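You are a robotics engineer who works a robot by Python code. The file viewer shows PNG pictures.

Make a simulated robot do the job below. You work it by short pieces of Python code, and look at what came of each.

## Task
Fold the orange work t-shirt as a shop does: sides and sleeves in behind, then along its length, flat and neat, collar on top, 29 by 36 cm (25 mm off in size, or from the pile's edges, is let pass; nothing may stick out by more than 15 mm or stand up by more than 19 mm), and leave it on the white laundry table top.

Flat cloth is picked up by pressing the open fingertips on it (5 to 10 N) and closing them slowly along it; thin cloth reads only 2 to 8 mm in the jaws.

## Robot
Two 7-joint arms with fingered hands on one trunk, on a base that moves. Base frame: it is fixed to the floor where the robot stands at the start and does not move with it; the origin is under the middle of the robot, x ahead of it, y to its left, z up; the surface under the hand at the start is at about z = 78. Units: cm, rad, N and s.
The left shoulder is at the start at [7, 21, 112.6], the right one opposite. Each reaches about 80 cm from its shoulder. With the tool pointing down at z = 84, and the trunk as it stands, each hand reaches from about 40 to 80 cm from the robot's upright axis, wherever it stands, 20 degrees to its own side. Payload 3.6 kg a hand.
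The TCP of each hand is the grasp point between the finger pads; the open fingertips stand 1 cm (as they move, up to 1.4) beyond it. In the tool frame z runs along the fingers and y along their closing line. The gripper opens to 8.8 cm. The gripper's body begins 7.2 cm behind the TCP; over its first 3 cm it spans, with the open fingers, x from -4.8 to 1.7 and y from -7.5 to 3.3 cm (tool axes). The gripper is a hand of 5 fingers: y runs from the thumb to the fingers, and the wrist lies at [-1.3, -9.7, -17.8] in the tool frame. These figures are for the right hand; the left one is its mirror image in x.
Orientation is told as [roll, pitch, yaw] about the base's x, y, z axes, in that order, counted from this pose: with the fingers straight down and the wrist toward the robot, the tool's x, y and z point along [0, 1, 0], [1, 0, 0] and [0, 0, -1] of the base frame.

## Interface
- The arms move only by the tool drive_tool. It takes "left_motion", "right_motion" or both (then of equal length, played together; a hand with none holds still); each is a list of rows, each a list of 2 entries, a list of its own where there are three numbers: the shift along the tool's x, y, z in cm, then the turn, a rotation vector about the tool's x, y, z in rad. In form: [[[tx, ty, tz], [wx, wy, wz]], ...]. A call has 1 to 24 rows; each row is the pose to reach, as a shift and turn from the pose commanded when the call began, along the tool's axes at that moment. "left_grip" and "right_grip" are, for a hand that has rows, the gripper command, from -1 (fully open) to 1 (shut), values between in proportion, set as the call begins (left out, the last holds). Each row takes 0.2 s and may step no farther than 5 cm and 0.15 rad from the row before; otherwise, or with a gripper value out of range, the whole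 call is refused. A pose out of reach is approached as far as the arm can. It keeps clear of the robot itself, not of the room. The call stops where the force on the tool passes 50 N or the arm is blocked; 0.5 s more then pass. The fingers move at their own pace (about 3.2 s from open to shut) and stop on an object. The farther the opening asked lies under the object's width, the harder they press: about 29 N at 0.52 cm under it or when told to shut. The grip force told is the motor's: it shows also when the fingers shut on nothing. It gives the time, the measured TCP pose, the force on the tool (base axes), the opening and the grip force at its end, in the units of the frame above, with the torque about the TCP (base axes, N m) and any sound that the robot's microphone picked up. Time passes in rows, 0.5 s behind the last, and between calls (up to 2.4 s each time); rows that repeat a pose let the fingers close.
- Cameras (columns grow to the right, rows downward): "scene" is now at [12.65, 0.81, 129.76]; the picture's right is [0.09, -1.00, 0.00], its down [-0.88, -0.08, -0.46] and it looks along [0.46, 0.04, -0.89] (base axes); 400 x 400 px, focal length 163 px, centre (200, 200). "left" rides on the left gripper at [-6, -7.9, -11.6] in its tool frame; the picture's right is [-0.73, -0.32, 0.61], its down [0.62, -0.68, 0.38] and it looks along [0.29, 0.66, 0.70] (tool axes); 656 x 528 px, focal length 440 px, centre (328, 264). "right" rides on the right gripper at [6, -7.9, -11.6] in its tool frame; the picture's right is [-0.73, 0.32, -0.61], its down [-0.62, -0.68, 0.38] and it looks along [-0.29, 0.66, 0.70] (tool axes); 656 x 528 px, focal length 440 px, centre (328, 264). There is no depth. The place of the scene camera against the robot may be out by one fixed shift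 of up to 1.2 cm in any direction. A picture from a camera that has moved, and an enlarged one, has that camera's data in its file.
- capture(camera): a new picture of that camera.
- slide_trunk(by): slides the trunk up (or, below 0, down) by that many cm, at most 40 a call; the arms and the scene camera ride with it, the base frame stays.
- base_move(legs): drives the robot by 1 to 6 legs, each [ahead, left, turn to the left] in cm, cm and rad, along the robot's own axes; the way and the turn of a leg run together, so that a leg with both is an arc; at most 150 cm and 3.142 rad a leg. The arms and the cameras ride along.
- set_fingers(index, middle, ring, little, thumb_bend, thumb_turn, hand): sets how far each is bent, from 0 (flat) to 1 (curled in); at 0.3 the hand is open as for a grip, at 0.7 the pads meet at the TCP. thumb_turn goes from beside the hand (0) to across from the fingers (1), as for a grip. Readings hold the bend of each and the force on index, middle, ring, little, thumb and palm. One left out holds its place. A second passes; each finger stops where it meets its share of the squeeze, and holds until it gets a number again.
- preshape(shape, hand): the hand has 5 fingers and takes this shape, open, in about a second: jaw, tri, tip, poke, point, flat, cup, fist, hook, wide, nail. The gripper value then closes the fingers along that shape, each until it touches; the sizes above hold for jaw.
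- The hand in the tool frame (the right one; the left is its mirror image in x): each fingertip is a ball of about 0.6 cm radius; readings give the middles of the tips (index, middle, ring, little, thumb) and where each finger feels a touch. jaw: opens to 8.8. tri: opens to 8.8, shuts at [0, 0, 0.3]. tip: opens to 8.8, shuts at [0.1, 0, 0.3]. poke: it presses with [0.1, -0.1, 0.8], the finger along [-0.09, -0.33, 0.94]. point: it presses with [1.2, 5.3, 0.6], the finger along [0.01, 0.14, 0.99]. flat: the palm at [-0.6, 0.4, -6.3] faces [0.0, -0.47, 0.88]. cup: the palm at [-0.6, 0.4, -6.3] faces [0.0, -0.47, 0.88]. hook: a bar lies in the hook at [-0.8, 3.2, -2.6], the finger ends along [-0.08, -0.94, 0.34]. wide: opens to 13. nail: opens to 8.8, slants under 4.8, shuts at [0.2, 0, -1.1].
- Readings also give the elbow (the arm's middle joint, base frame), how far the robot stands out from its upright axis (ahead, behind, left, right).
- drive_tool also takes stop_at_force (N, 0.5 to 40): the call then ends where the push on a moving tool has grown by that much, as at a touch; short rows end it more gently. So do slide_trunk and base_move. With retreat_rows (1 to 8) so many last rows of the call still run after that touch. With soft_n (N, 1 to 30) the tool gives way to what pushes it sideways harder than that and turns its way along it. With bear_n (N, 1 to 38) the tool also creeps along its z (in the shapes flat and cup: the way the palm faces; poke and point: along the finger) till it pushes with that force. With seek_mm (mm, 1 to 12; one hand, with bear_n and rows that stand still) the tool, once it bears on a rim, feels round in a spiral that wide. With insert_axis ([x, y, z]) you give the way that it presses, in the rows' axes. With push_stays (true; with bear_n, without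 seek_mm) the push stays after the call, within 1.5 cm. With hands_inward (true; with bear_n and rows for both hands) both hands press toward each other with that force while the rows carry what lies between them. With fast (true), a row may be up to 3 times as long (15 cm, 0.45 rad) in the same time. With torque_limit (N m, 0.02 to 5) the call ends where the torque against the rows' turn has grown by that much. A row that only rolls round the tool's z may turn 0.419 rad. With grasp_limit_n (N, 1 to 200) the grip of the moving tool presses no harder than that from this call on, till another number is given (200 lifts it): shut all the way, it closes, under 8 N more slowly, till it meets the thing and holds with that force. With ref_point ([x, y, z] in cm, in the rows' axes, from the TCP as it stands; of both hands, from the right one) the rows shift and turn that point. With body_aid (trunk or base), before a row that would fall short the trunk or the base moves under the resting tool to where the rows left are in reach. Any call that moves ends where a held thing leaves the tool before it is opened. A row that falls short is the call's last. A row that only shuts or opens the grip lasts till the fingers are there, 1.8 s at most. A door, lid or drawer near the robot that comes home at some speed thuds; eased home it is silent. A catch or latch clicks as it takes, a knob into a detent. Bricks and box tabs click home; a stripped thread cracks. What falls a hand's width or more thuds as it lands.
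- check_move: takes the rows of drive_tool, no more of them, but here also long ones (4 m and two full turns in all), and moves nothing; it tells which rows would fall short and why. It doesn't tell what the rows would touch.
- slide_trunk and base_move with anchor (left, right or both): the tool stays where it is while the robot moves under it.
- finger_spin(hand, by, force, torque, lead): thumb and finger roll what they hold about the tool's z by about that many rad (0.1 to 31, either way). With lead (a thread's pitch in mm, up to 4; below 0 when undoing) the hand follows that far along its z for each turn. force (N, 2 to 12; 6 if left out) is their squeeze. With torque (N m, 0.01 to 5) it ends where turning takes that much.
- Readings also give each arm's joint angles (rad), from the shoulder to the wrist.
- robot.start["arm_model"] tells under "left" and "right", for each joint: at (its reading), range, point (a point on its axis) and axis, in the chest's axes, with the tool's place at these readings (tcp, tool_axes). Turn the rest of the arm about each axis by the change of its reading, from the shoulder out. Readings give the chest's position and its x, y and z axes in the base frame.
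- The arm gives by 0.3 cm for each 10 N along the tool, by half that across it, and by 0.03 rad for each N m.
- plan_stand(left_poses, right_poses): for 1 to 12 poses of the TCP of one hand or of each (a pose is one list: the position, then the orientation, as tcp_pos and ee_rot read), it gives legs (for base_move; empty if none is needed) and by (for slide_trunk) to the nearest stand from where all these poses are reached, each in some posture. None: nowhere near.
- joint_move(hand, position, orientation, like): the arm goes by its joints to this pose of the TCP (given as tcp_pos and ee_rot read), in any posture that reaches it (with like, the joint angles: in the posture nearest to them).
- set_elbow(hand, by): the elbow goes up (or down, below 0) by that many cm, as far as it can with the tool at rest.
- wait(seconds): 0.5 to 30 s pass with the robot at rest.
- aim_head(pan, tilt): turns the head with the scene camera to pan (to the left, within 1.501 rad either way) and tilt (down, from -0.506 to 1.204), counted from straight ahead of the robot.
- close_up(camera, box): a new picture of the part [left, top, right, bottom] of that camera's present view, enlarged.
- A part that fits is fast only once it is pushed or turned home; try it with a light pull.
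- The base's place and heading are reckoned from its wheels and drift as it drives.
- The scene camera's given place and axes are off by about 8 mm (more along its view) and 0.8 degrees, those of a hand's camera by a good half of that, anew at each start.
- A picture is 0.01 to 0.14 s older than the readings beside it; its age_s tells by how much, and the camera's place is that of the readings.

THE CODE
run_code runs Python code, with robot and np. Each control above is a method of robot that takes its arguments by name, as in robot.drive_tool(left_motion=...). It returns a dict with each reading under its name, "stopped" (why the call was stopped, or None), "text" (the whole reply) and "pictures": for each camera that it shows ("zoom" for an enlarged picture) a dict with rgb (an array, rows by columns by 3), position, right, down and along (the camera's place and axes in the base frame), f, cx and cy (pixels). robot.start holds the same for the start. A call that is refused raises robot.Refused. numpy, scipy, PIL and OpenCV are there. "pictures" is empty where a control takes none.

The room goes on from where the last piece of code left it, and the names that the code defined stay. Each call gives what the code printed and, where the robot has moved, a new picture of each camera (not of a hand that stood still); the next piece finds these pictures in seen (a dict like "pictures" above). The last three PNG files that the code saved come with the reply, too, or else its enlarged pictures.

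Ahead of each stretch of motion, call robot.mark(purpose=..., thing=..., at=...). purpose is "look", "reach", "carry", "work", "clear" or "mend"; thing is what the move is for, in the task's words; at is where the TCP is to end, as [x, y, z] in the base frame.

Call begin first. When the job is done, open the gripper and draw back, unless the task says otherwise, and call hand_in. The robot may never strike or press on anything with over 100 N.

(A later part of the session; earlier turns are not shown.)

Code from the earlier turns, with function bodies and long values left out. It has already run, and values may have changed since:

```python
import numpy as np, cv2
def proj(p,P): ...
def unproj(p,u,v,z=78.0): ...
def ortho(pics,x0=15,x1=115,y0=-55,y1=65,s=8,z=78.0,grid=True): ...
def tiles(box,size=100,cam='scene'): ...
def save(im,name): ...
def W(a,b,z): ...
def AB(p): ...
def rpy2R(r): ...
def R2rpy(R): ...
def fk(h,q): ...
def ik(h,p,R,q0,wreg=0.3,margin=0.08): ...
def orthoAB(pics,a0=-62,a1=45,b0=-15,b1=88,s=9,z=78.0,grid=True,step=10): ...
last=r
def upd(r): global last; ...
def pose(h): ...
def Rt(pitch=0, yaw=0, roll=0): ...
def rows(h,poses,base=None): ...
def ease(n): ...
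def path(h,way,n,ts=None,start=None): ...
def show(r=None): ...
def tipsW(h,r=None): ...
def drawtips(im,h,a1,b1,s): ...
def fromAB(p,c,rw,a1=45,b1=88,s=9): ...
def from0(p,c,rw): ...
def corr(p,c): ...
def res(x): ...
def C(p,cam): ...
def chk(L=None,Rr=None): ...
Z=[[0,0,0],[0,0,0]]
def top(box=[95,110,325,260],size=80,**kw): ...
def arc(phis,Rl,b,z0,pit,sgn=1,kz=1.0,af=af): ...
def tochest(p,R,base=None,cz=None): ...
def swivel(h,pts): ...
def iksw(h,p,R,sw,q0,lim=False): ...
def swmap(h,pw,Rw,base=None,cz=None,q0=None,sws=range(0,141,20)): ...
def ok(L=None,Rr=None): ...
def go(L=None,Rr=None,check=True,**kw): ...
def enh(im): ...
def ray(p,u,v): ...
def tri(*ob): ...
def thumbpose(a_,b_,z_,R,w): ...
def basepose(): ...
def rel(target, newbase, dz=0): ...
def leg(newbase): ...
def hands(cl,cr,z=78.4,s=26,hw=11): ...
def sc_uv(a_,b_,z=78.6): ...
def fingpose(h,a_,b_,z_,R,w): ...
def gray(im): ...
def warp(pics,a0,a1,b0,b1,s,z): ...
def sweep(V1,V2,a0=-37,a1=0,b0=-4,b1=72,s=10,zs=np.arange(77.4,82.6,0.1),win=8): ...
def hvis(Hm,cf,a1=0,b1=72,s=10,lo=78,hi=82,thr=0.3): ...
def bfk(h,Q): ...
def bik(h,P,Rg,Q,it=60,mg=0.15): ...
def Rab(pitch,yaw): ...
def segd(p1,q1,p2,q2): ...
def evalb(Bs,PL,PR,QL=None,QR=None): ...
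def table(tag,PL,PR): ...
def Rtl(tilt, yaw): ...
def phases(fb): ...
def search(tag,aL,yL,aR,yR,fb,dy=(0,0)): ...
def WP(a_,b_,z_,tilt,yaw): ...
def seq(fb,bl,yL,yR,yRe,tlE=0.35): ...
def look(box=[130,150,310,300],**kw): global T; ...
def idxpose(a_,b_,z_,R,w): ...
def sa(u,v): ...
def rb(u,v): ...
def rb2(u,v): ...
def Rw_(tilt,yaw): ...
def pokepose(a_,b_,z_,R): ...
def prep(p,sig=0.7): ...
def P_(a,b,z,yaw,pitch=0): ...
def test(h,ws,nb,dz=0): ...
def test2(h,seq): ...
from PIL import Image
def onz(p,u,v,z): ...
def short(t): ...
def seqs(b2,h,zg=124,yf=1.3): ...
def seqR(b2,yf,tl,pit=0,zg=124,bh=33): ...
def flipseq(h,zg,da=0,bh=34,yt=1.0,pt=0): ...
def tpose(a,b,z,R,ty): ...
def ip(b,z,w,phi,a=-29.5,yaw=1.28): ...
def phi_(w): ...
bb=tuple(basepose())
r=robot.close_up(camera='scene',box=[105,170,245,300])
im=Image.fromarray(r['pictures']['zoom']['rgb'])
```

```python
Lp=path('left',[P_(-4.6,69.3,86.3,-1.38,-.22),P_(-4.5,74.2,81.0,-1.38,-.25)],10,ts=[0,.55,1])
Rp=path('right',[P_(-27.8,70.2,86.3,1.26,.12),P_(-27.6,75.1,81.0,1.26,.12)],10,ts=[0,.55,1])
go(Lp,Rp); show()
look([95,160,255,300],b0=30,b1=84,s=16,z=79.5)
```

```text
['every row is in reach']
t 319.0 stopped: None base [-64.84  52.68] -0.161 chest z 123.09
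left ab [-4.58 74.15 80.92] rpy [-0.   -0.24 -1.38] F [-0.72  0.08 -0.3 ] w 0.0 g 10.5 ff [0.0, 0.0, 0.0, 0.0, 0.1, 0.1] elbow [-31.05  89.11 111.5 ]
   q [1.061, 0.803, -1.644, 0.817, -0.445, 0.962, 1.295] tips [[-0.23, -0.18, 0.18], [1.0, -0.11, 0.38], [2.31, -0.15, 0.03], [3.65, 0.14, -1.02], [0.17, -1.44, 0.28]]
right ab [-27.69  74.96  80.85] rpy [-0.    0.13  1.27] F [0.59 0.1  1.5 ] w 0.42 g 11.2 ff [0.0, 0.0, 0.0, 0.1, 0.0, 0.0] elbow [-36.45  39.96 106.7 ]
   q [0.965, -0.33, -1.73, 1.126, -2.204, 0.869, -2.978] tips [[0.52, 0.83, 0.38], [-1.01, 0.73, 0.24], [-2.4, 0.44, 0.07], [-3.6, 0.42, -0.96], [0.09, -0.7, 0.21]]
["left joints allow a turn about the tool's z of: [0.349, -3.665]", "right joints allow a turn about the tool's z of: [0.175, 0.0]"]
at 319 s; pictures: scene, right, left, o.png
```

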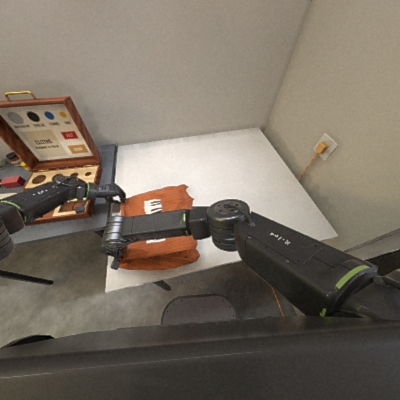

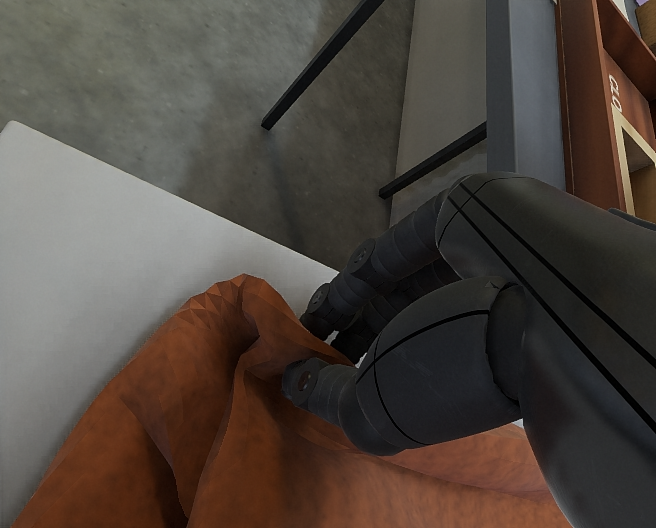

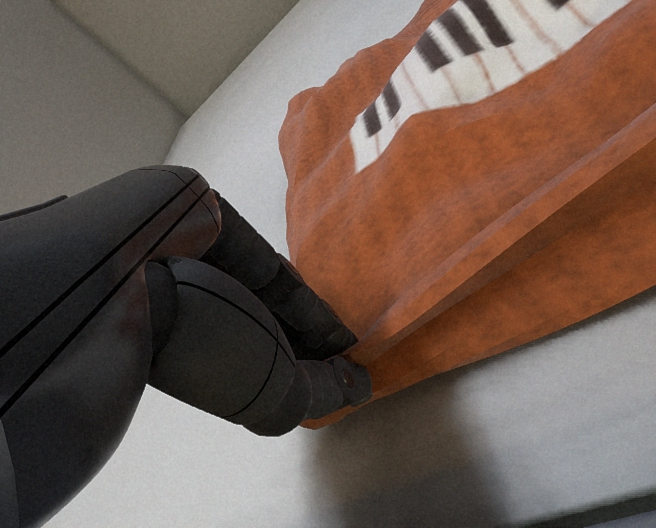

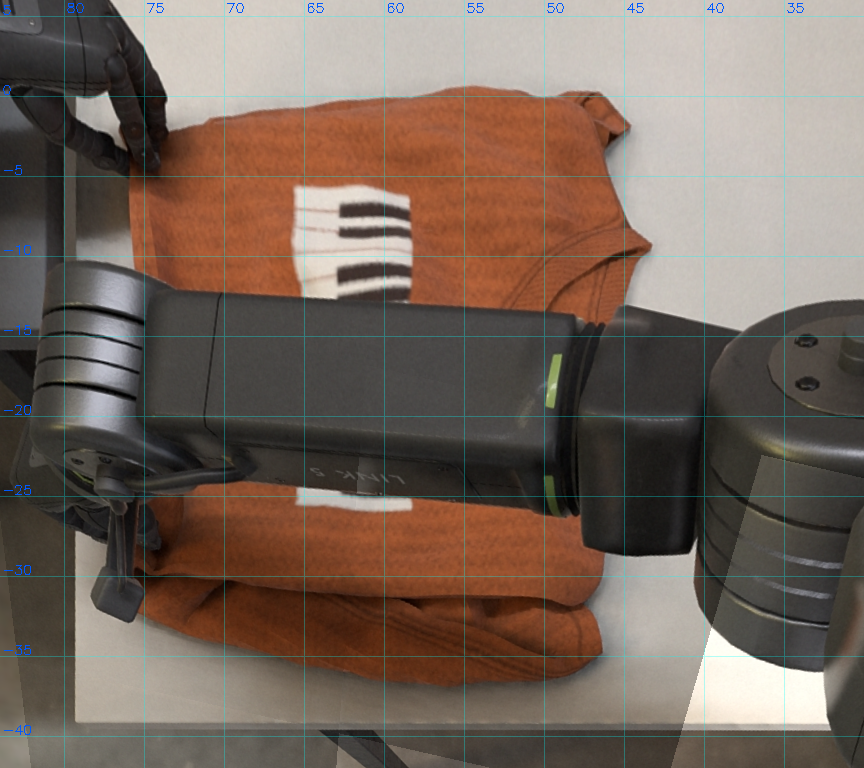

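```python
robot.mark(purpose='clear',thing='let go of the fold',at=list(map(float,W(-4.6,75,86))))
upd(robot.drive_tool(left_motion=[Z],right_motion=[Z],left_grip=1-2.4/4.4,right_grip=1-2.4/4.4))
Lp=path('left',[P_(-4.8,74.6,85.5,-1.35,-.2),P_(-9,75,90,-1.0,-.1),P_(-14,75,90.5,-0.6,0)],16,ts=[0,.25,.6,1])
Rp=path('right',[P_(-27.8,74.6,85.5,1.25,.1),P_(-30,60,91,1.15,0),P_(-32,41,90,1.0,0)],16,ts=[0,.25,.6,1])
robot.mark(purpose='mend',thing='hem corner that sticks out of the folded shirt',at=list(map(float,W(-32,41,90))))
go(Lp,Rp); show()
look([95,160,255,300],b0=30,b1=84,s=16,z=80)
```

```text
['every row is in reach']
t 325.2 stopped: None base [-64.84  52.68] -0.161 chest z 123.07
left ab [-14.03  74.91  90.62] rpy [ 0.    0.01 -0.59] F [ 0.3   0.05 -0.7 ] w 2.3 g 0.0 ff [0.0, 0.0, 0.1, 0.1, 0.0, 0.0] elbow [-47.42  91.86 100.  ]
   q [0.037, 0.714, 0.007, 2.012, -2.285, 1.304, 3.011] tips [[-0.46, 1.9, 0.42], [0.9, 1.77, 0.27], [2.28, 1.81, -0.08], [3.66, 1.97, -1.17], [-0.06, -1.84, 0.28]]
right ab [-32.12  41.    89.95] rpy [ 0. -0.  1.] F [-1.08  1.04  0.5 ] w 2.41 g 0.0 ff [0.0, 0.0, 0.1, 0.0, 0.0, 0.0] elbow [-47.64   5.45 112.6 ]
   q [1.03, 0.946, -1.599, 2.334, -2.34, 0.836, -2.787] tips [[0.52, 1.7, 0.26], [-0.98, 1.79, 0.41], [-2.19, 1.78, 0.0], [-3.63, 2.02, -1.05], [0.0, -1.85, 0.1]]
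["left joints allow a turn about the tool's z of: [2.269, 0.0]", "right joints allow a turn about the tool's z of: [0.698, -0.175]"]
at 325 s; pictures: scene, right, left, o.png
```

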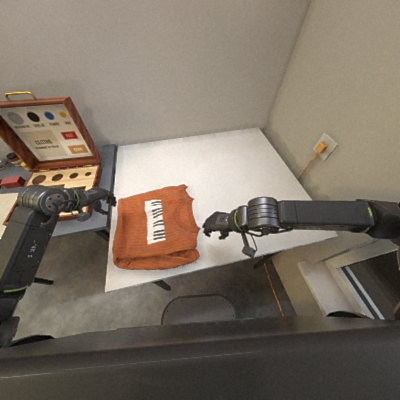

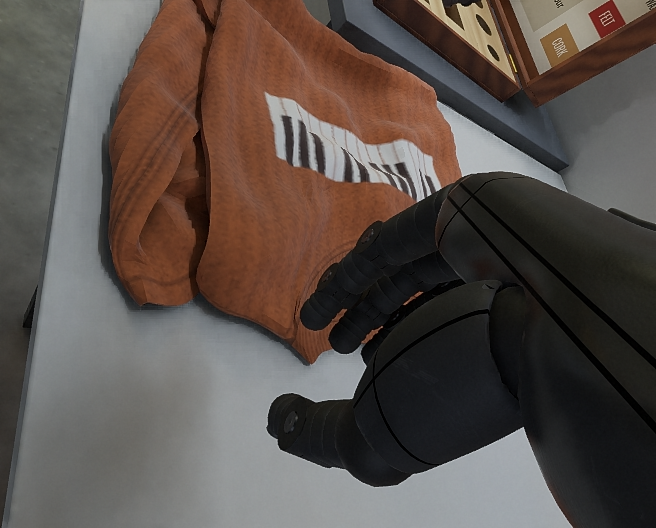

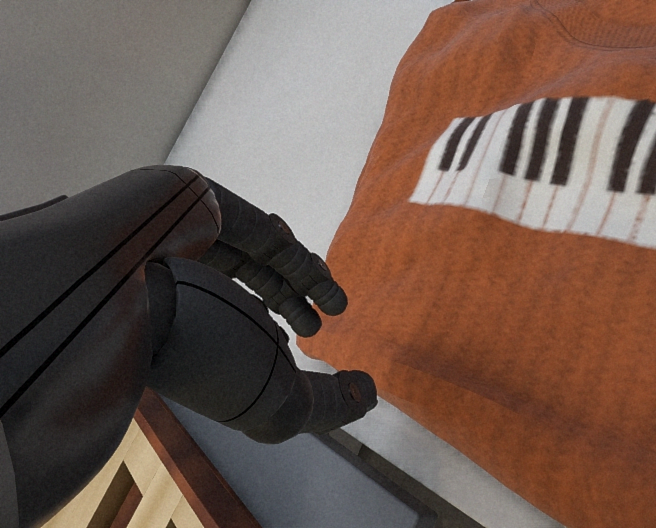

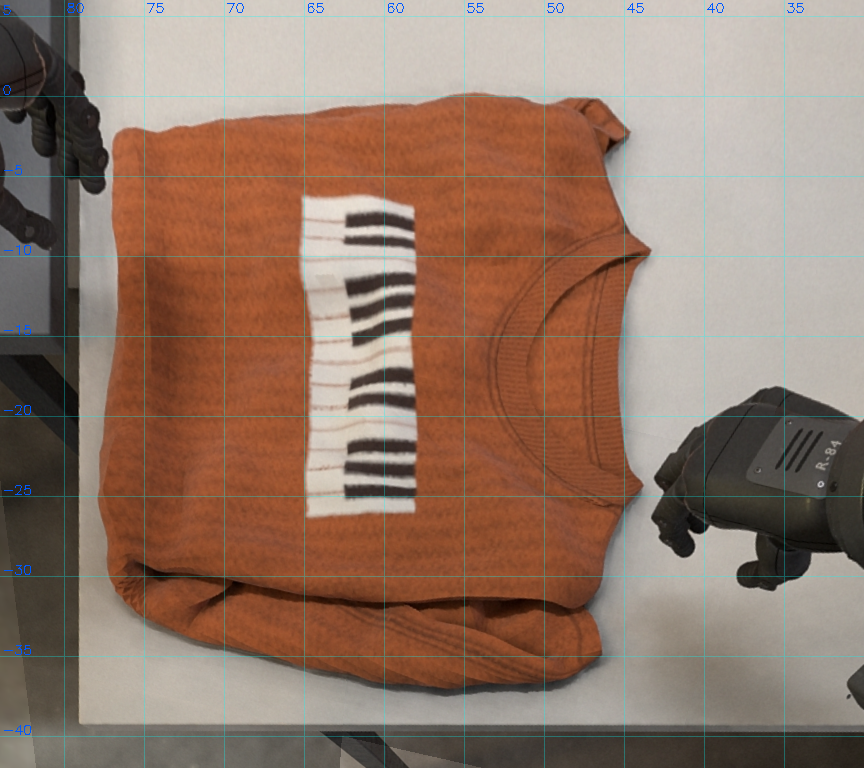

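```python
Ts=top([95,160,255,300],50)
Rc_=C(robot.capture(camera='right')['pictures']['right'],'right'); Lc=C(robot.capture(camera='left')['pictures']['left'],'left')
zs=np.arange(77.6,85,0.1)
H1,c1=sweep(Ts,[Rc_],a0=-39,a1=3,b0=40,b1=80,s=14,zs=zs,win=8)
H2,c2=sweep(Ts,[Lc],a0=-39,a1=3,b0=40,b1=80,s=14,zs=zs,win=8)
save(np.hstack([hvis(H1,c1,a1=3,b1=80,s=14,hi=84),hvis(H2,c2,a1=3,b1=80,s=14,hi=84)]),'hm.png')
r=robot.close_up(camera='right',box=[80,140,300,330]); save(enh(r['pictures']['zoom']['rgb']),'r.png')
r=robot.close_up(camera='scene',box=[165,172,205,212]); Image.fromarray(enh(r['pictures']['zoom']['rgb'])).resize((700,700),Image.BICUBIC).save('z.png')
```

```text
at 325 s; pictures: hm.png, r.png, z.png
```

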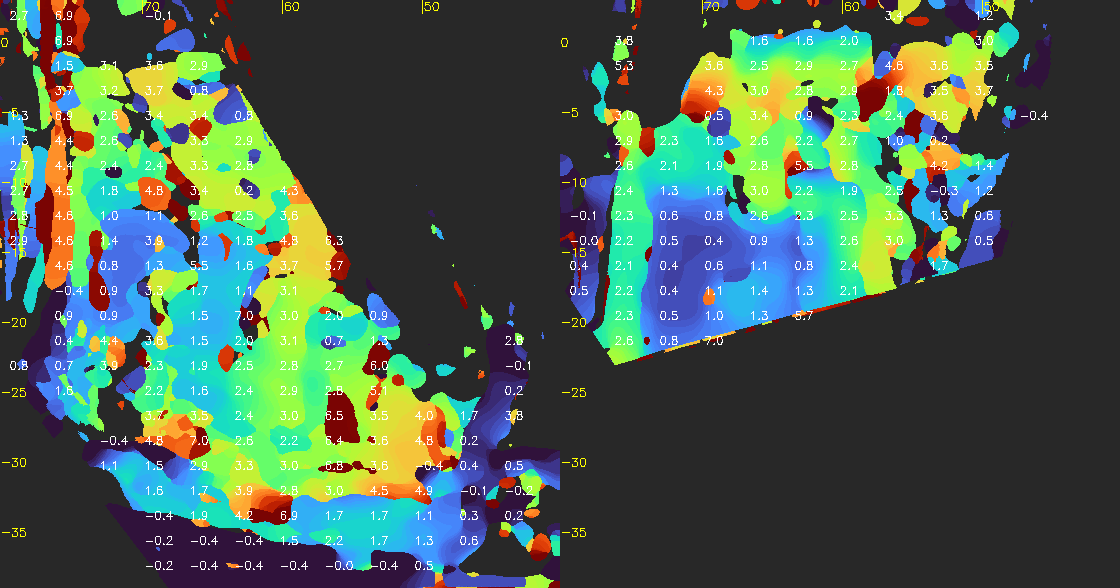

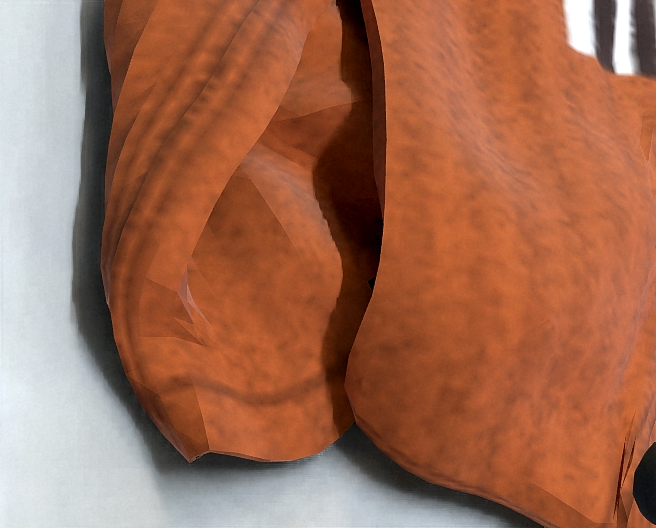

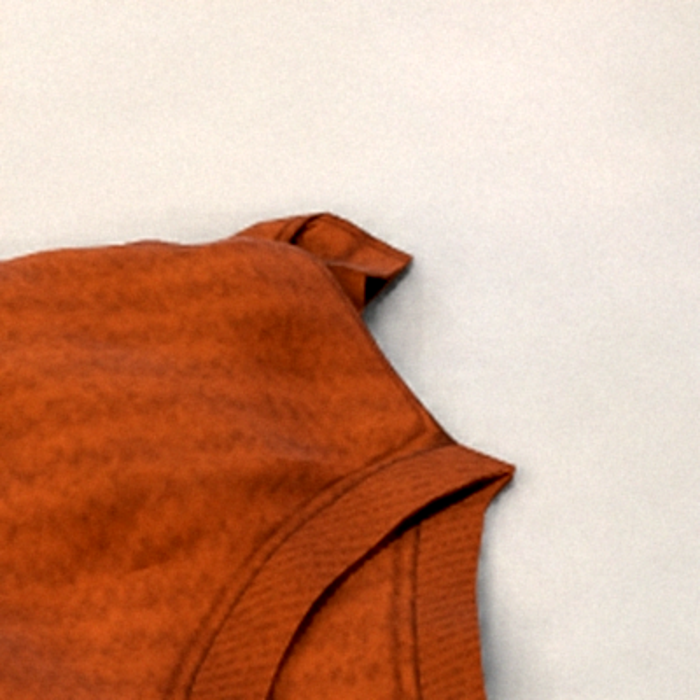

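```python
for yw in (-0.15,-0.4,-0.7):
    print(yw); ok(L=[P_(-16.5,71,85,yw),P_(-16.5,70.8,79.2,yw)])
ok(Rr=[P_(-35.2,48.6,84,.45,-.05),P_(-35.2,48.6,79.1,.45,-.05),P_(-36,42.5,79.8,.45,0),P_(-24,42.5,79.8,.45,0)])
hands((-16,70),(-33,48),z=79,s=32,hw=8)
```

```text
-0.15
['left hand would fall short: row 1, 2 (row 1: joint 5, 6, 7 at its end (1 is at the shoulder); short by 1.5 cm and 0.105 rad; another posture of the arm reaches the last pose; with body_aid the robot looks for a place from which the rows are in reach)']
-0.4
['every row is in reach']
-0.7
['every row is in reach']
['right hand would fall short: row 1, 2, 3, 4 (row 1: joint 5 at its end (1 is at the shoulder); short by 4.1 cm and 0.227 rad; another posture of the arm reaches the last pose; with body_aid the robot looks for a place from which the rows are in reach)']
at 325 s; pictures: scene, h.png
```

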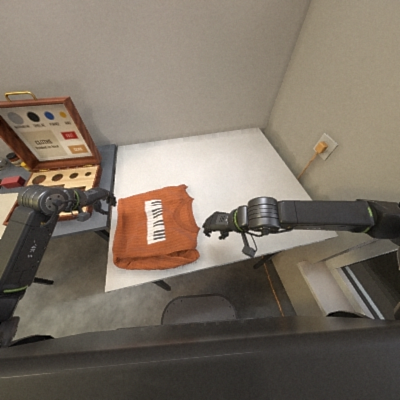

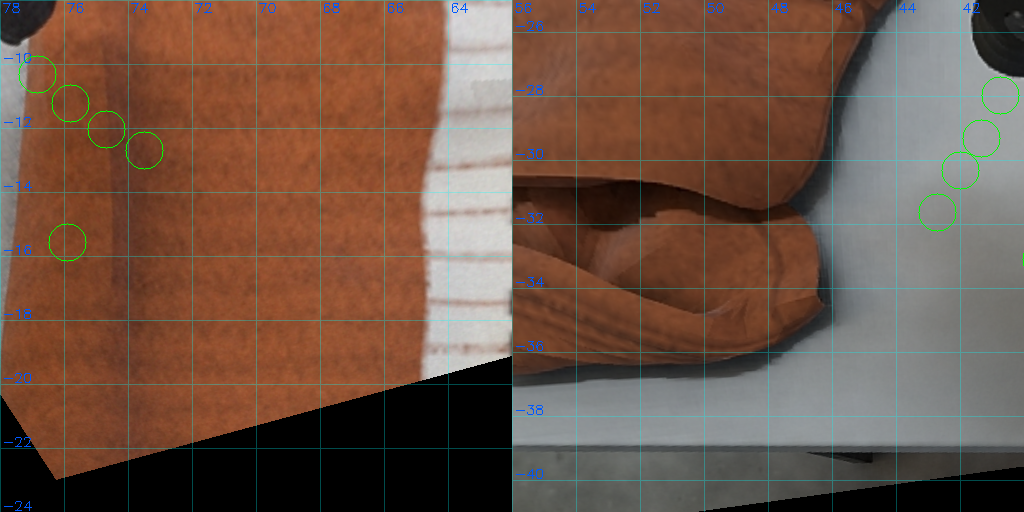

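```python
for yw in (0.65,0.8,0.95):
    print(yw); ok(Rr=[P_(-35.2,48.4,84,yw,-.05),P_(-35.2,48.4,79.1,yw,-.05),P_(-36,42.5,79.8,yw,0),P_(-24,42.5,79.8,yw,0)])
```

```text
0.65
['right hand would fall short: row 1, 2, 3 (row 1: joint 5 at its end (1 is at the shoulder); short by 2.2 cm and 0.087 rad; another posture of the arm reaches the last pose; with body_aid the robot looks for a place from which the rows are in reach)']
0.8
['right hand would fall short: row 1, 2 (row 1: joint 5 at its end (1 is at the shoulder); short by 0.5 cm and 0.017 rad; another posture of the arm reaches the last pose; with body_aid the robot looks for a place from which the rows are in reach)']
0.95
['every row is in reach']
at 325 s; pictures: scene
```

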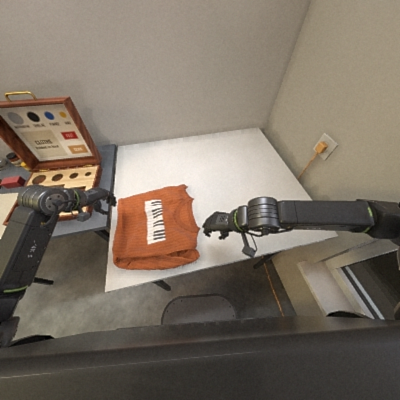

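```python
bb=tuple(basepose())
for nb_ in [(-69,53,-0.16),(-68,55,-0.3),(-66,56,-0.4),(-72,53,-0.16),(-70,56,-0.3)]:
  for yw in (0.3,0.45):
    print(nb_,yw,short(test('right',[P_(-35.2,48.4,84,yw,-.05),P_(-35.2,48.4,79.1,yw,-.05),P_(-36,42.5,79.8,yw,0),P_(-23,42.5,79.8,yw,0)],nb_))[:60],
      '| L',short(test('left',[P_(-16.5,71,85,-.5),P_(-16.5,70.8,79.2,-.5)],nb_))[:50])
```

```text
(-69, 53, -0.16) 0.3  row 1, 2, 3, 4 (row 1: joint 5 at its end (1 is at the shou | L OK
(-69, 53, -0.16) 0.45  row 1, 2, 3, 4 (row 1: joint 5 at its end (1 is at the shou | L OK
(-68, 55, -0.3) 0.3  row 1, 2, 3, 4 (row 1: joint 5 at its end (1 is at the shou | L OK
(-68, 55, -0.3) 0.45  row 1, 2, 3 (row 1: joint 5 at its end (1 is at the shoulde | L OK
(-66, 56, -0.4) 0.3  row 1, 2, 3, 4 (row 1: joint 5 at its end (1 is at the shou | L OK
(-66, 56, -0.4) 0.45  row 1, 2, 3 (row 1: joint 5 at its end (1 is at the shoulde | L OK
(-72, 53, -0.16) 0.3  row 1, 2, 3, 4 (row 1: joint 5 at its end (1 is at the shou | L OK
(-72, 53, -0.16) 0.45  row 1, 2, 3 (row 1: joint 5 at its end (1 is at the shoulde | L OK
(-70, 56, -0.3) 0.3  row 1, 2, 3 (row 1: joint 5 at its end (1 is at the shoulde | L OK
(-70, 56, -0.3) 0.45  row 1, 2, 3 (row 1: joint 5 at its end (1 is at the shoulde | L OK
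at 325 s; pictures: scene
```

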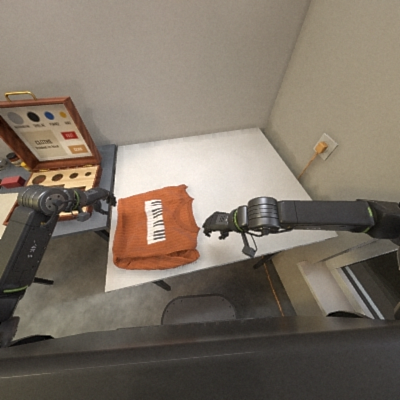

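```python
for nb_ in [None,(-70,53,-0.16),(-70,62,-0.16),(-66,64,-0.25),(-70,66,-0.1)]:
    print(nb_)
    for a_,b_ in ((-35.2,48.4),(-23,42.5)):
        print('  ',swmap('right',W(a_,b_,79.2),Rt(-.05,0.35),base=nb_))
    if nb_: print('   chk',short(test('right',[P_(-35.2,48.4,84,.35,-.05),P_(-35.2,48.4,79.1,.35,-.05),P_(-36,42.5,79.8,.35,0),P_(-23,42.5,79.8,.35,0)],nb_))[:70],'| L',short(test('left',[P_(-16.5,71,85,-.5),P_(-16.5,70.8,79.2,-.5)],nb_))[:60])
```

```text
None
     0:j5 -0.50  20:j5 -0.48  40:j5 -0.45  60:j5 -0.39  80:j5 -0.33 100:j5 -0.26 120:j5 -0.19 140:j3 -0.17
     0:j7 -0.27  20:j5 -0.14  40:j5 -0.11  60:j5 -0.09  80:j5 -0.09 100:j5 -0.12 120:j5 -0.17 140:j5 -0.24
(-70, 53, -0.16)
     0:j5 -0.40  20:j5 -0.37  40:j5 -0.32  60:j5 -0.28  80:j5 -0.23 100:j5 -0.18 120:j5 -0.15 140:j5 -0.13
     0:j7 -0.31  20:j5 -0.08  40:j5 -0.02  60:j5  0.03  80:j5  0.04 100:j5  0.02 120:j5 -0.05 140:j5 -0.17
   chk  row 1, 2, 3, 4 (row 1: joint 5 at its end (1 is at the shoulder); sho | L OK
(-70, 62, -0.16)
     0:j7 -0.34  20:j5 -0.15  40:j5 -0.17  60:j5 -0.20  80:j5 -0.25 100:j5 -0.30 120:j5 -0.35 140:j5 -0.38
     0:j7 -0.58  20:j7 -0.30  40:j7 -0.01  60:j5  0.20  80:j5  0.17 100:j5  0.07 120:j5 -0.12 140:j5 -0.36
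   chk  row 1, 2, 3 (row 1: joint 5 at its end (1 is at the shoulder); short  | L OK
(-66, 64, -0.25)
     0:j7 -0.43  20:j5 -0.11  40:j5 -0.16  60:j5 -0.22  80:j5 -0.29 100:j5 -0.36 120:j5 -0.42 140:j5 -0.45
     0:j7 -0.64  20:j7 -0.36  40:j7 -0.06  60:j5  0.20  80:j5  0.16 100:j5  0.03 120:j5 -0.18 140:j5 -0.43
   chk  row 1, 2, 3 (row 1: joint 5, 7 at its end (1 is at the shoulder); sho | L  row 1, 2 (row 1: joint 5, 6, 7 at its end (1 is at the shou
(-70, 66, -0.1)
     0:j7 -0.56  20:j7 -0.21  40:j5 -0.06  60:j5 -0.13  80:j5 -0.23 100:j5 -0.34 120:j5 -0.44 140:j5 -0.51
     0:j7 -0.71  20:j7 -0.44  40:j7 -0.16  60:j7  0.14  80:j5  0.24 100:j5  0.10 120:j5 -0.16 140:j5 -0.47
   chk  row 2 (row 2: joint 5, 7 at its end (1 is at the shoulder); short by  | L  row 1, 2 (row 1: joint 5, 7 at its end (1 is at the shoulde
at 325 s; pictures: scene
```

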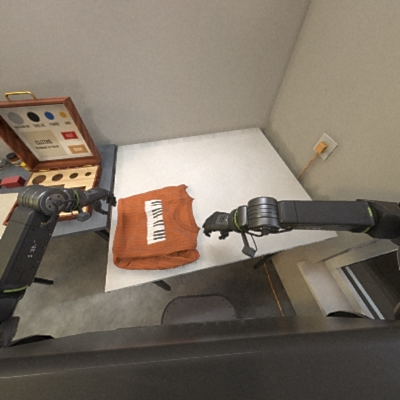

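```python
robot.mark(purpose='mend',thing='hem corner that sticks out of the folded shirt',at=list(map(float,W(-35.0,48.1,83.5))))
upd(robot.preshape(shape='tri',hand='right')); print(last['right_fingertips'],last['right_gripper_width'])
Lp=path('left',[P_(-16,71.3,85,-0.45),P_(-16.5,70.6,80.0,-0.42)],11,ts=[0,.55,1])
Rp=path('right',[P_(-35.0,48.0,84.0,0.9,-.1)],11)
go(Lp,Rp,left_grip=1-6/4.4,right_grip=1-3.4/4.4); show()
hands((-16,70),(-33,48),z=79,s=32,hw=8)
```

```text
[[0.74, 4.88, 0.22], [-0.76, 4.9, 0.29], [-2.06, -0.57, -4.31], [-2.93, -0.76, -4.77], [-0.04, -4.94, 0.19]] 8.33
['every row is in reach']
t 329.7 stopped: None base [-64.84  52.68] -0.161 chest z 123.08
left ab [-16.41  70.7   79.91] rpy [-0.   -0.   -0.42] F [ 0.25 -0.26  0.  ] w 6.11 g 0.1 ff [0.0, 0.1, 0.0, 0.0, 0.0, 0.1] elbow [-53.38  81.34  93.6 ]
   q [-0.113, 0.286, 0.045, 1.925, -2.709, 1.173, 2.927] tips [[-0.46, 3.65, 0.35], [0.99, 3.57, 0.36], [2.33, 3.59, 0.0], [3.62, 3.86, -1.09], [0.02, -3.67, 0.29]]
right ab [-34.88  48.01  84.  ] rpy [-0.  -0.1  0.9] F [-0.69  0.49  0.8 ] w 3.52 g 0.2 ff [0.0, 0.1, 0.0, 0.0, 0.0, 0.0] elbow [-48.74  10.23 104.  ]
   q [0.682, 0.744, -1.56, 2.264, -2.862, 0.892, -2.519] tips [[0.7, 2.34, 0.33], [-0.69, 2.28, 0.45], [-2.12, -0.6, -4.66], [-3.1, -0.7, -5.2], [0.02, -2.41, 0.26]]
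["left joints allow a turn about the tool's z of: [5.585, 0.0]", "right joints allow a turn about the tool's z of: [0.0, -0.873]"]
at 330 s; pictures: scene, right, left, h.png
```

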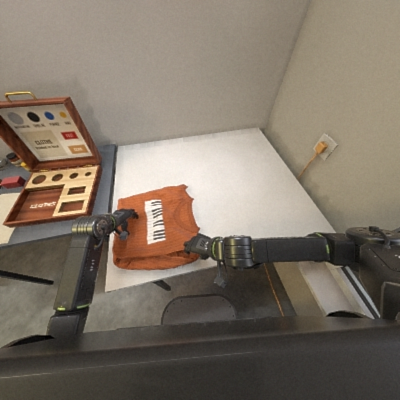

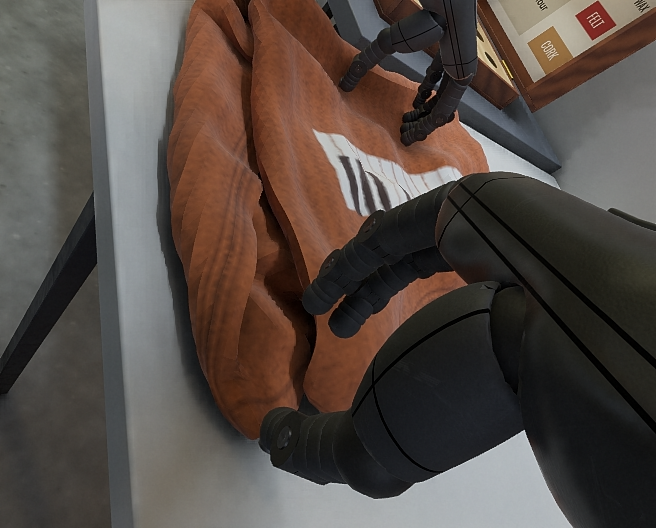

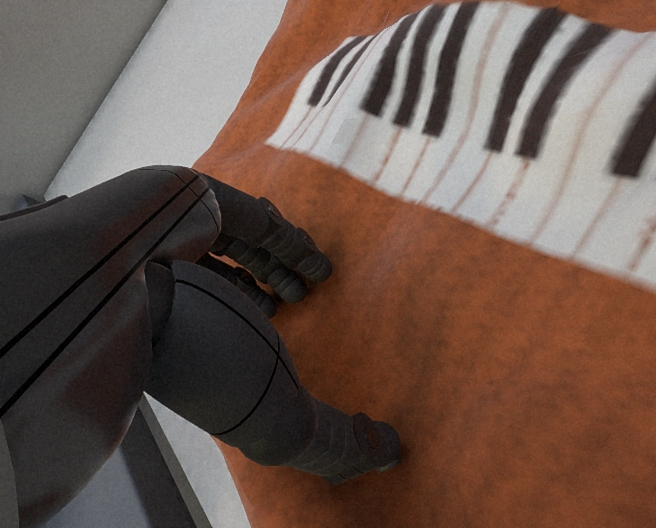

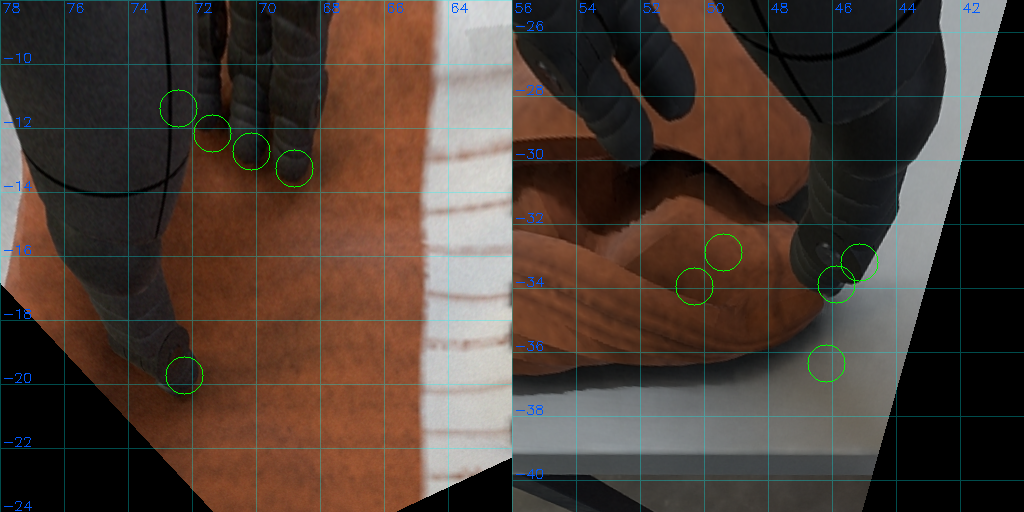

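```python
upd(robot.drive_tool(left_motion=[Z]*6,bear_n=11,push_stays=True))
def ip(b,z,w,phi,a=-29.5,yaw=1.28,ix=0.5):
    R=Rt(-phi,yaw); return (W(a,b,z)-R@np.array([ix,w/2+0.6,0.35]),R)
YW=0.98
go(Rr=path('right',[ip(50.6,79.3,3.5,.07,a=-33.8,yaw=YW,ix=.7)],5))
upd(robot.drive_tool(right_motion=[Z]*5,bear_n=6)); show(); print(AB(tipsW('right')[4]),AB(tipsW('right')[0]),AB(tipsW('right')[1]))
```

```text
['every row is in reach']
t 334.4 stopped: None base [-64.84  52.68] -0.161 chest z 123.09
left ab [-16.31  70.59  79.29] rpy [-0.   -0.01 -0.43] F [ 1.56 -0.86 11.  ] w 4.78 g 0.5 ff [0.0, 0.0, 0.0, 0.1, 0.0, 0.2] elbow [-53.34  81.14  93.49]
   q [-0.113, 0.279, 0.044, 1.901, -2.71, 1.148, 2.915] tips [[-0.49, 3.15, 0.42], [0.87, 2.95, 0.29], [2.32, 2.44, -0.05], [3.64, 2.46, -1.02], [-0.05, -2.99, 0.26]]
right ab [-34.55  48.19  79.14] rpy [ 0.01 -0.07  0.97] F [-1.56  0.86  2.3 ] w 3.6 g 0.2 ff [0.0, 0.0, 0.1, 0.1, 1.0, 0.0] elbow [-48.11  11.35 103.3 ]
   q [0.684, 0.695, -1.623, 2.087, -2.819, 0.749, -2.608] tips [[0.7, 2.34, 0.33], [-0.66, 2.29, 0.24], [-2.12, -0.6, -4.66], [-3.1, -0.7, -5.2], [0.16, -2.38, 0.19]]
["right joints allow a turn about the tool's z of: [0.0, -0.698]"]
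[-36.02  46.33  78.79] [-33.79  50.53  78.98] [-32.7   49.72  79.06]
at 334 s; pictures: scene, right, left
```

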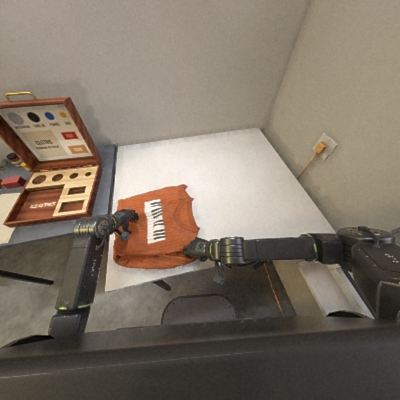

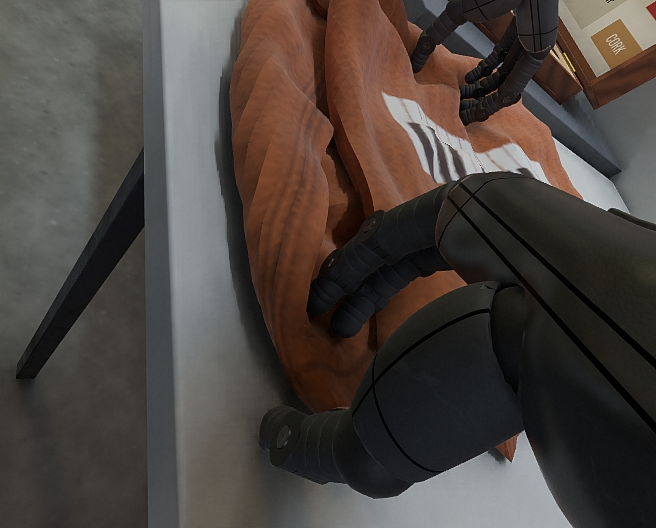

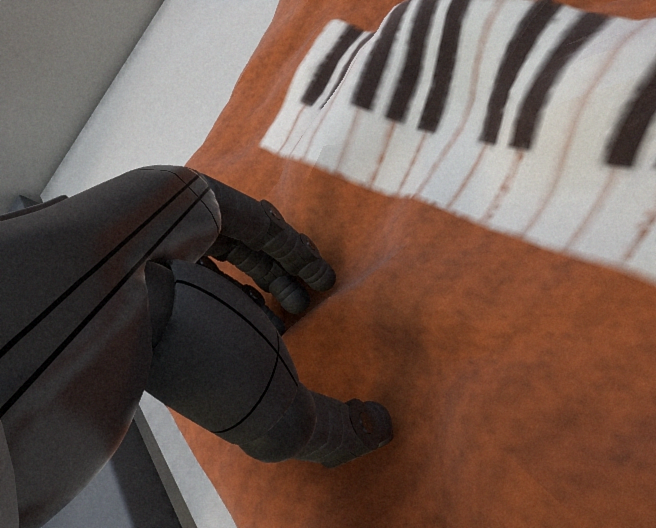

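```python
ws=[2.8,2.2,1.6,1.0,0.5,0.3,0.3,0.3]
fr=[0,.15,.3,.45,.55,.6,.6,.6]   # fingers give a little toward the thumb
go(Rr=[ip(50.5-0.83*f,78.93,w,np.arcsin(0.3/(w+1.3)),a=-33.8-0.56*f,yaw=YW,ix=.7) for w,f in zip(ws,fr)],right_grip=1,grasp_limit_n=10)
show(); print(AB(tipsW('right')[4]),AB(tipsW('right')[0]),AB(tipsW('right')[1]))
r=robot.close_up(camera='right',box=[200,280,450,480]); save(enh(r['pictures']['zoom']['rgb']),'l.png')
```

```text
['every row is in reach']
t 336.9 stopped: None base [-64.83  52.68] -0.161 chest z 123.08
left ab [-16.33  70.59  79.3 ] rpy [-0.   -0.01 -0.43] F [ 1.69 -0.43 10.2 ] w 4.78 g 0.8 ff [0.0, 0.0, 0.0, 0.1, 0.0, 0.1] elbow [-53.34  81.14  93.49]
   q [-0.113, 0.279, 0.044, 1.901, -2.71, 1.148, 2.915] tips [[-0.49, 3.15, 0.42], [0.87, 2.95, 0.29], [2.32, 2.44, -0.05], [3.64, 2.46, -1.02], [-0.01, -3.0, 0.23]]
right ab [-34.04  48.98  79.29] rpy [-0.   -0.18  0.99] F [-1.91  0.49  8.1 ] w 0.0 g 10.3 ff [0.0, 0.0, 0.0, 0.1, 5.8, 0.0] elbow [-51.27  11.44 101.5 ]
   q [0.524, 0.712, -1.471, 2.066, -2.847, 0.639, -2.738] tips [[0.77, 0.29, 0.34], [-0.67, 0.39, 0.49], [-2.12, -0.6, -4.66], [-3.1, -0.7, -5.2], [-0.03, -0.97, 0.34]]
["right joints allow a turn about the tool's z of: [0.0, -0.873]"]
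[-34.51  48.22  78.78] [-34.49  49.7   79.01] [-33.22  49.01  78.88]
at 337 s; pictures: scene, right, l.png
```

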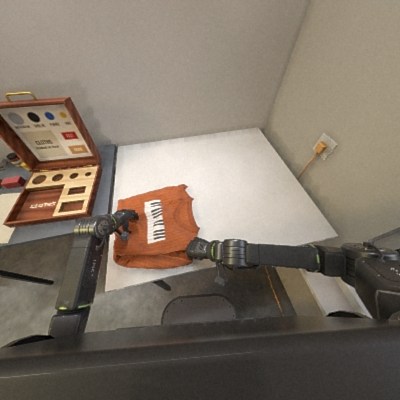

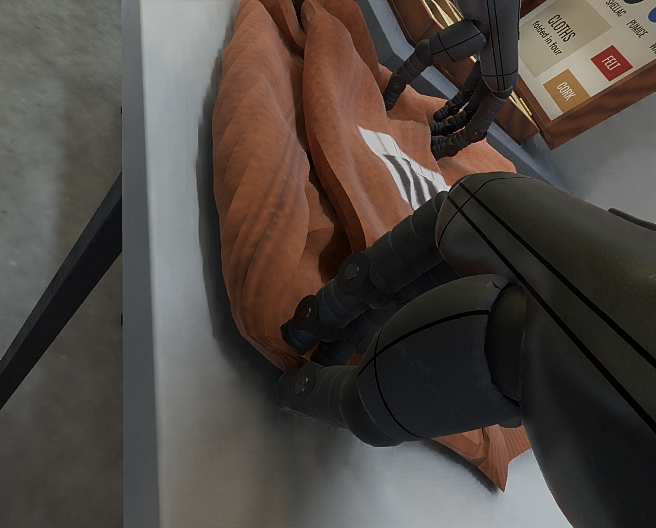

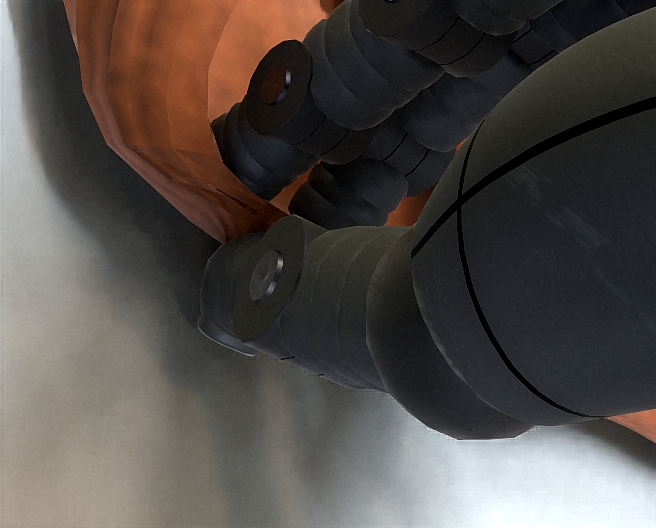

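```python
robot.mark(purpose='mend',thing='draw the hem out straight under the collar half',at=list(map(float,W(-34.3,43.5,80))))
go(Rr=path('right',[P_(-34.2,48.2,80.0,0.98,-.2)],2))
go(Rr=path('right',[P_(-34.3,43.5,80.0,0.95,-.25)],7),stop_at_force=4); show()
look([95,160,255,300],b0=30,b1=84,s=16,z=80)
```

```text
['every row is in reach']
['every row is in reach']
t 340.3 stopped: None base [-64.83  52.68] -0.161 chest z 123.07
left ab [-16.32  70.58  79.29] rpy [-0.   -0.01 -0.43] F [ 1.71 -0.53 10.9 ] w 4.78 g 0.2 ff [0.0, 0.0, 0.0, 0.1, 0.0, 0.0] elbow [-53.34  81.14  93.49]
   q [-0.113, 0.279, 0.044, 1.901, -2.71, 1.148, 2.915] tips [[-0.49, 3.15, 0.42], [0.87, 2.95, 0.29], [2.32, 2.44, -0.05], [3.64, 2.46, -1.02], [-0.06, -2.96, 0.29]]
right ab [-34.32  43.49  79.92] rpy [ 0.   -0.25  0.95] F [-0.59  1.73  0.9 ] w 0.0 g 9.7 ff [0.1, 0.0, 0.1, 0.0, 0.0, 0.0] elbow [-54.54   7.34 104.6 ]
   q [0.487, 0.908, -1.436, 2.114, -2.859, 0.445, -2.724] tips [[0.77, 0.29, 0.34], [-0.6, 0.38, 0.4], [-2.08, -0.36, -5.46], [-3.19, -0.49, -5.9], [-0.02, -0.94, 0.33]]
["right joints allow a turn about the tool's z of: [0.349, -0.873]"]
at 340 s; pictures: scene, right, o.png
```

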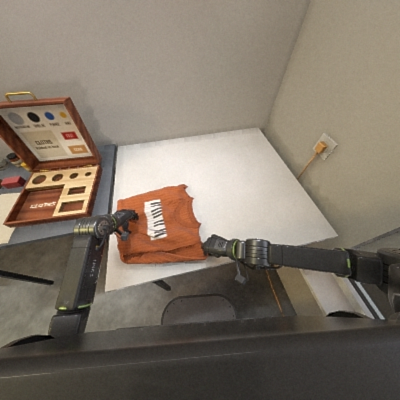

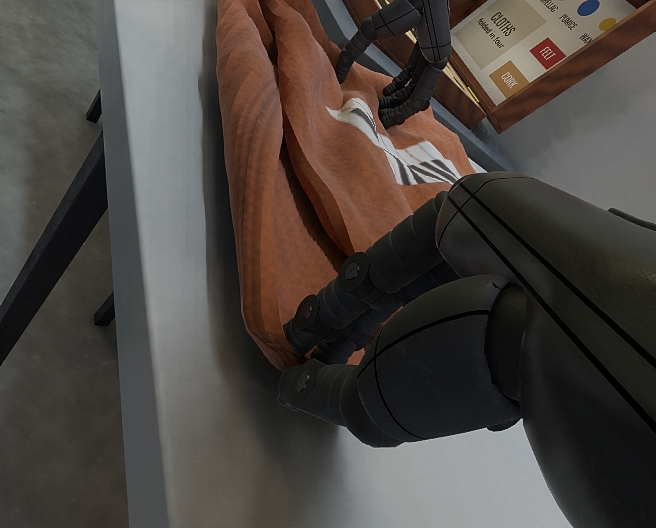

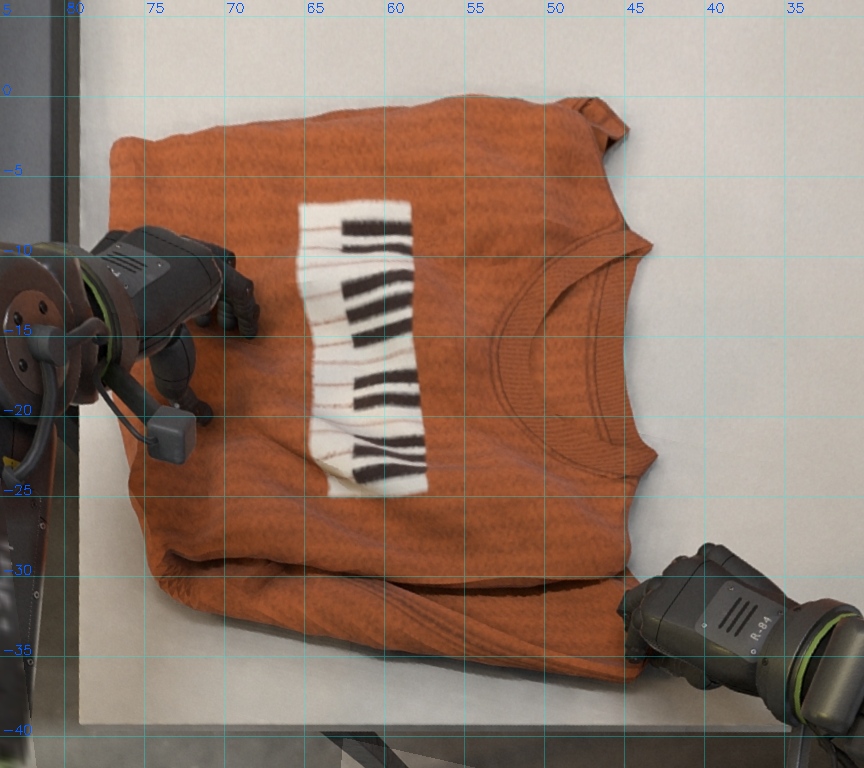

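```python
robot.mark(purpose='mend',thing='tuck the side flap in between the halves',at=list(map(float,W(-28.8,41.6,79.9))))
go(Rr=path('right',[P_(-32,42.4,80.1,0.9,-.28),P_(-28.8,41.6,79.9,0.85,-.28)],8),stop_at_force=5); show()
look([95,160,255,300],b0=30,b1=84,s=16,z=80)
```

```text
['every row is in reach']
t 343.2 stopped: None base [-64.84  52.68] -0.161 chest z 123.07
left ab [-16.31  70.57  79.29] rpy [-0.   -0.01 -0.42] F [ 1.66 -0.84 10.3 ] w 4.77 g 0.2 ff [0.1, 0.0, 0.1, 0.0, 0.0, 0.1] elbow [-53.34  81.14  93.49]
   q [-0.113, 0.279, 0.044, 1.902, -2.71, 1.148, 2.916] tips [[-0.49, 3.15, 0.42], [0.87, 2.95, 0.29], [2.32, 2.44, -0.05], [3.64, 2.46, -1.02], [-0.02, -2.98, 0.23]]
right ab [-28.88  41.62  79.96] rpy [ 0.   -0.28  0.85] F [-1.12  1.23  0.6 ] w 0.0 g 10.0 ff [0.0, 0.1, 0.0, 0.0, 0.1, 0.0] elbow [-53.19   7.77 104.6 ]
   q [0.531, 0.878, -1.381, 2.004, -2.813, 0.4, -2.686] tips [[0.77, 0.29, 0.34], [-0.6, 0.38, 0.4], [-2.08, -0.36, -5.46], [-3.19, -0.49, -5.9], [-0.02, -0.94, 0.33]]
["right joints allow a turn about the tool's z of: [0.349, -1.047]"]
at 343 s; pictures: scene, right, o.png
```

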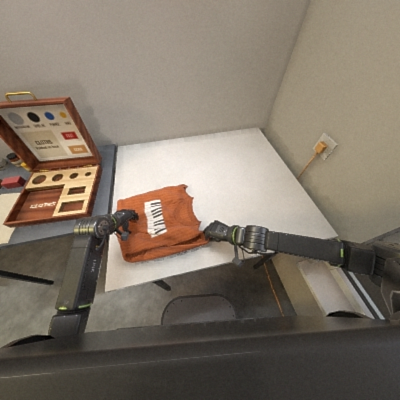

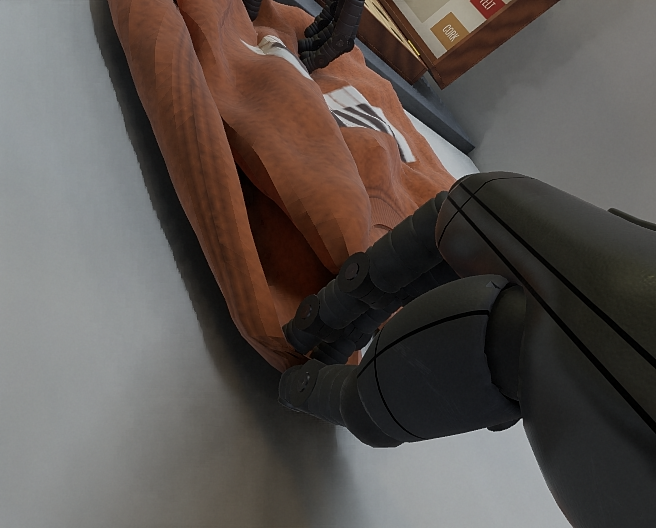

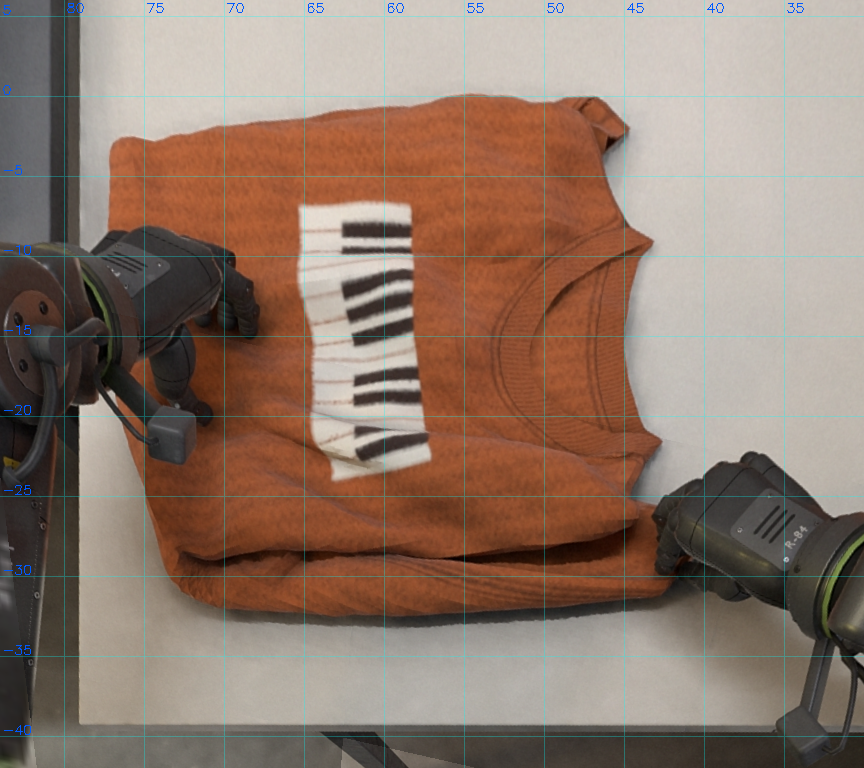

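```python
robot.mark(purpose='mend',thing='put the hem corner back and let go',at=list(map(float,W(-35,44.5,85))))
go(Rr=path('right',[P_(-32.3,42.9,80.1,0.92,-.27),P_(-35.2,44.6,80.0,0.97,-.25)],6))
upd(robot.drive_tool(right_motion=[Z],right_grip=1-2.5/4.4))
cz=last['chest position'][2]; bb=tuple(basepose())
def seqB(h,nb_,bh=80.5,zg=None):
    s=1 if h=='right' else -1; a=-23.5 if h=='right' else -9.3; dg=(zg or cz)-cz; dt=140.2-cz; bg=74.3 if h=='right' else 75.2
    return [(P_(a,bg,88,1.3*s),nb_,0),(P_(a,bg,79.3,1.3*s,.2*s),nb_,dg),(P_(a,bg,79.3,1.3*s,.4*s if h=='left' else .2),nb_,dg),(P_(a,bg+1,88,1.3*s),nb_,dg),(P_(a,bg+1,88+dt-dg,1.3*s),nb_,dt),(P_(a,bh,115.5,1.2*s),nb_,dt),
            (P_(a,bh-9,109,1.2*s),nb_,dt),(P_(a,bh-20,98,1.25*s),nb_,dt),(P_(a,bh-20,98,1.25*s),nb_,dg),(P_(a,bh-29,88,1.25*s),nb_,dg),(P_(a,bh-35,81,1.25*s),nb_,dg)]
for nb_ in [(-63,62,-0.16),(-61,62,-0.1),(-63,66,-0.2),(-61,58,0.0)]:
    print(nb_,[short(test2(h,seqB(h,nb_))) for h in ('left','right')])
```

```text
['every row is in reach']
(-63, 62, -0.16) ['OK', ' row 6, 7, 11 (row 6: the arm would meet the other arm; short by 9.7 cm and 0.']
(-61, 62, -0.1) ['OK', 'OK']
(-63, 66, -0.2) ['OK', ' row 9, 10, 11 (row 9: joint 7 at its end (1 is at the shoulder); short by 1.1 cm and 0.']
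(-61, 58, 0.0) ['OK', 'OK']
at 346 s; pictures: scene, right
```

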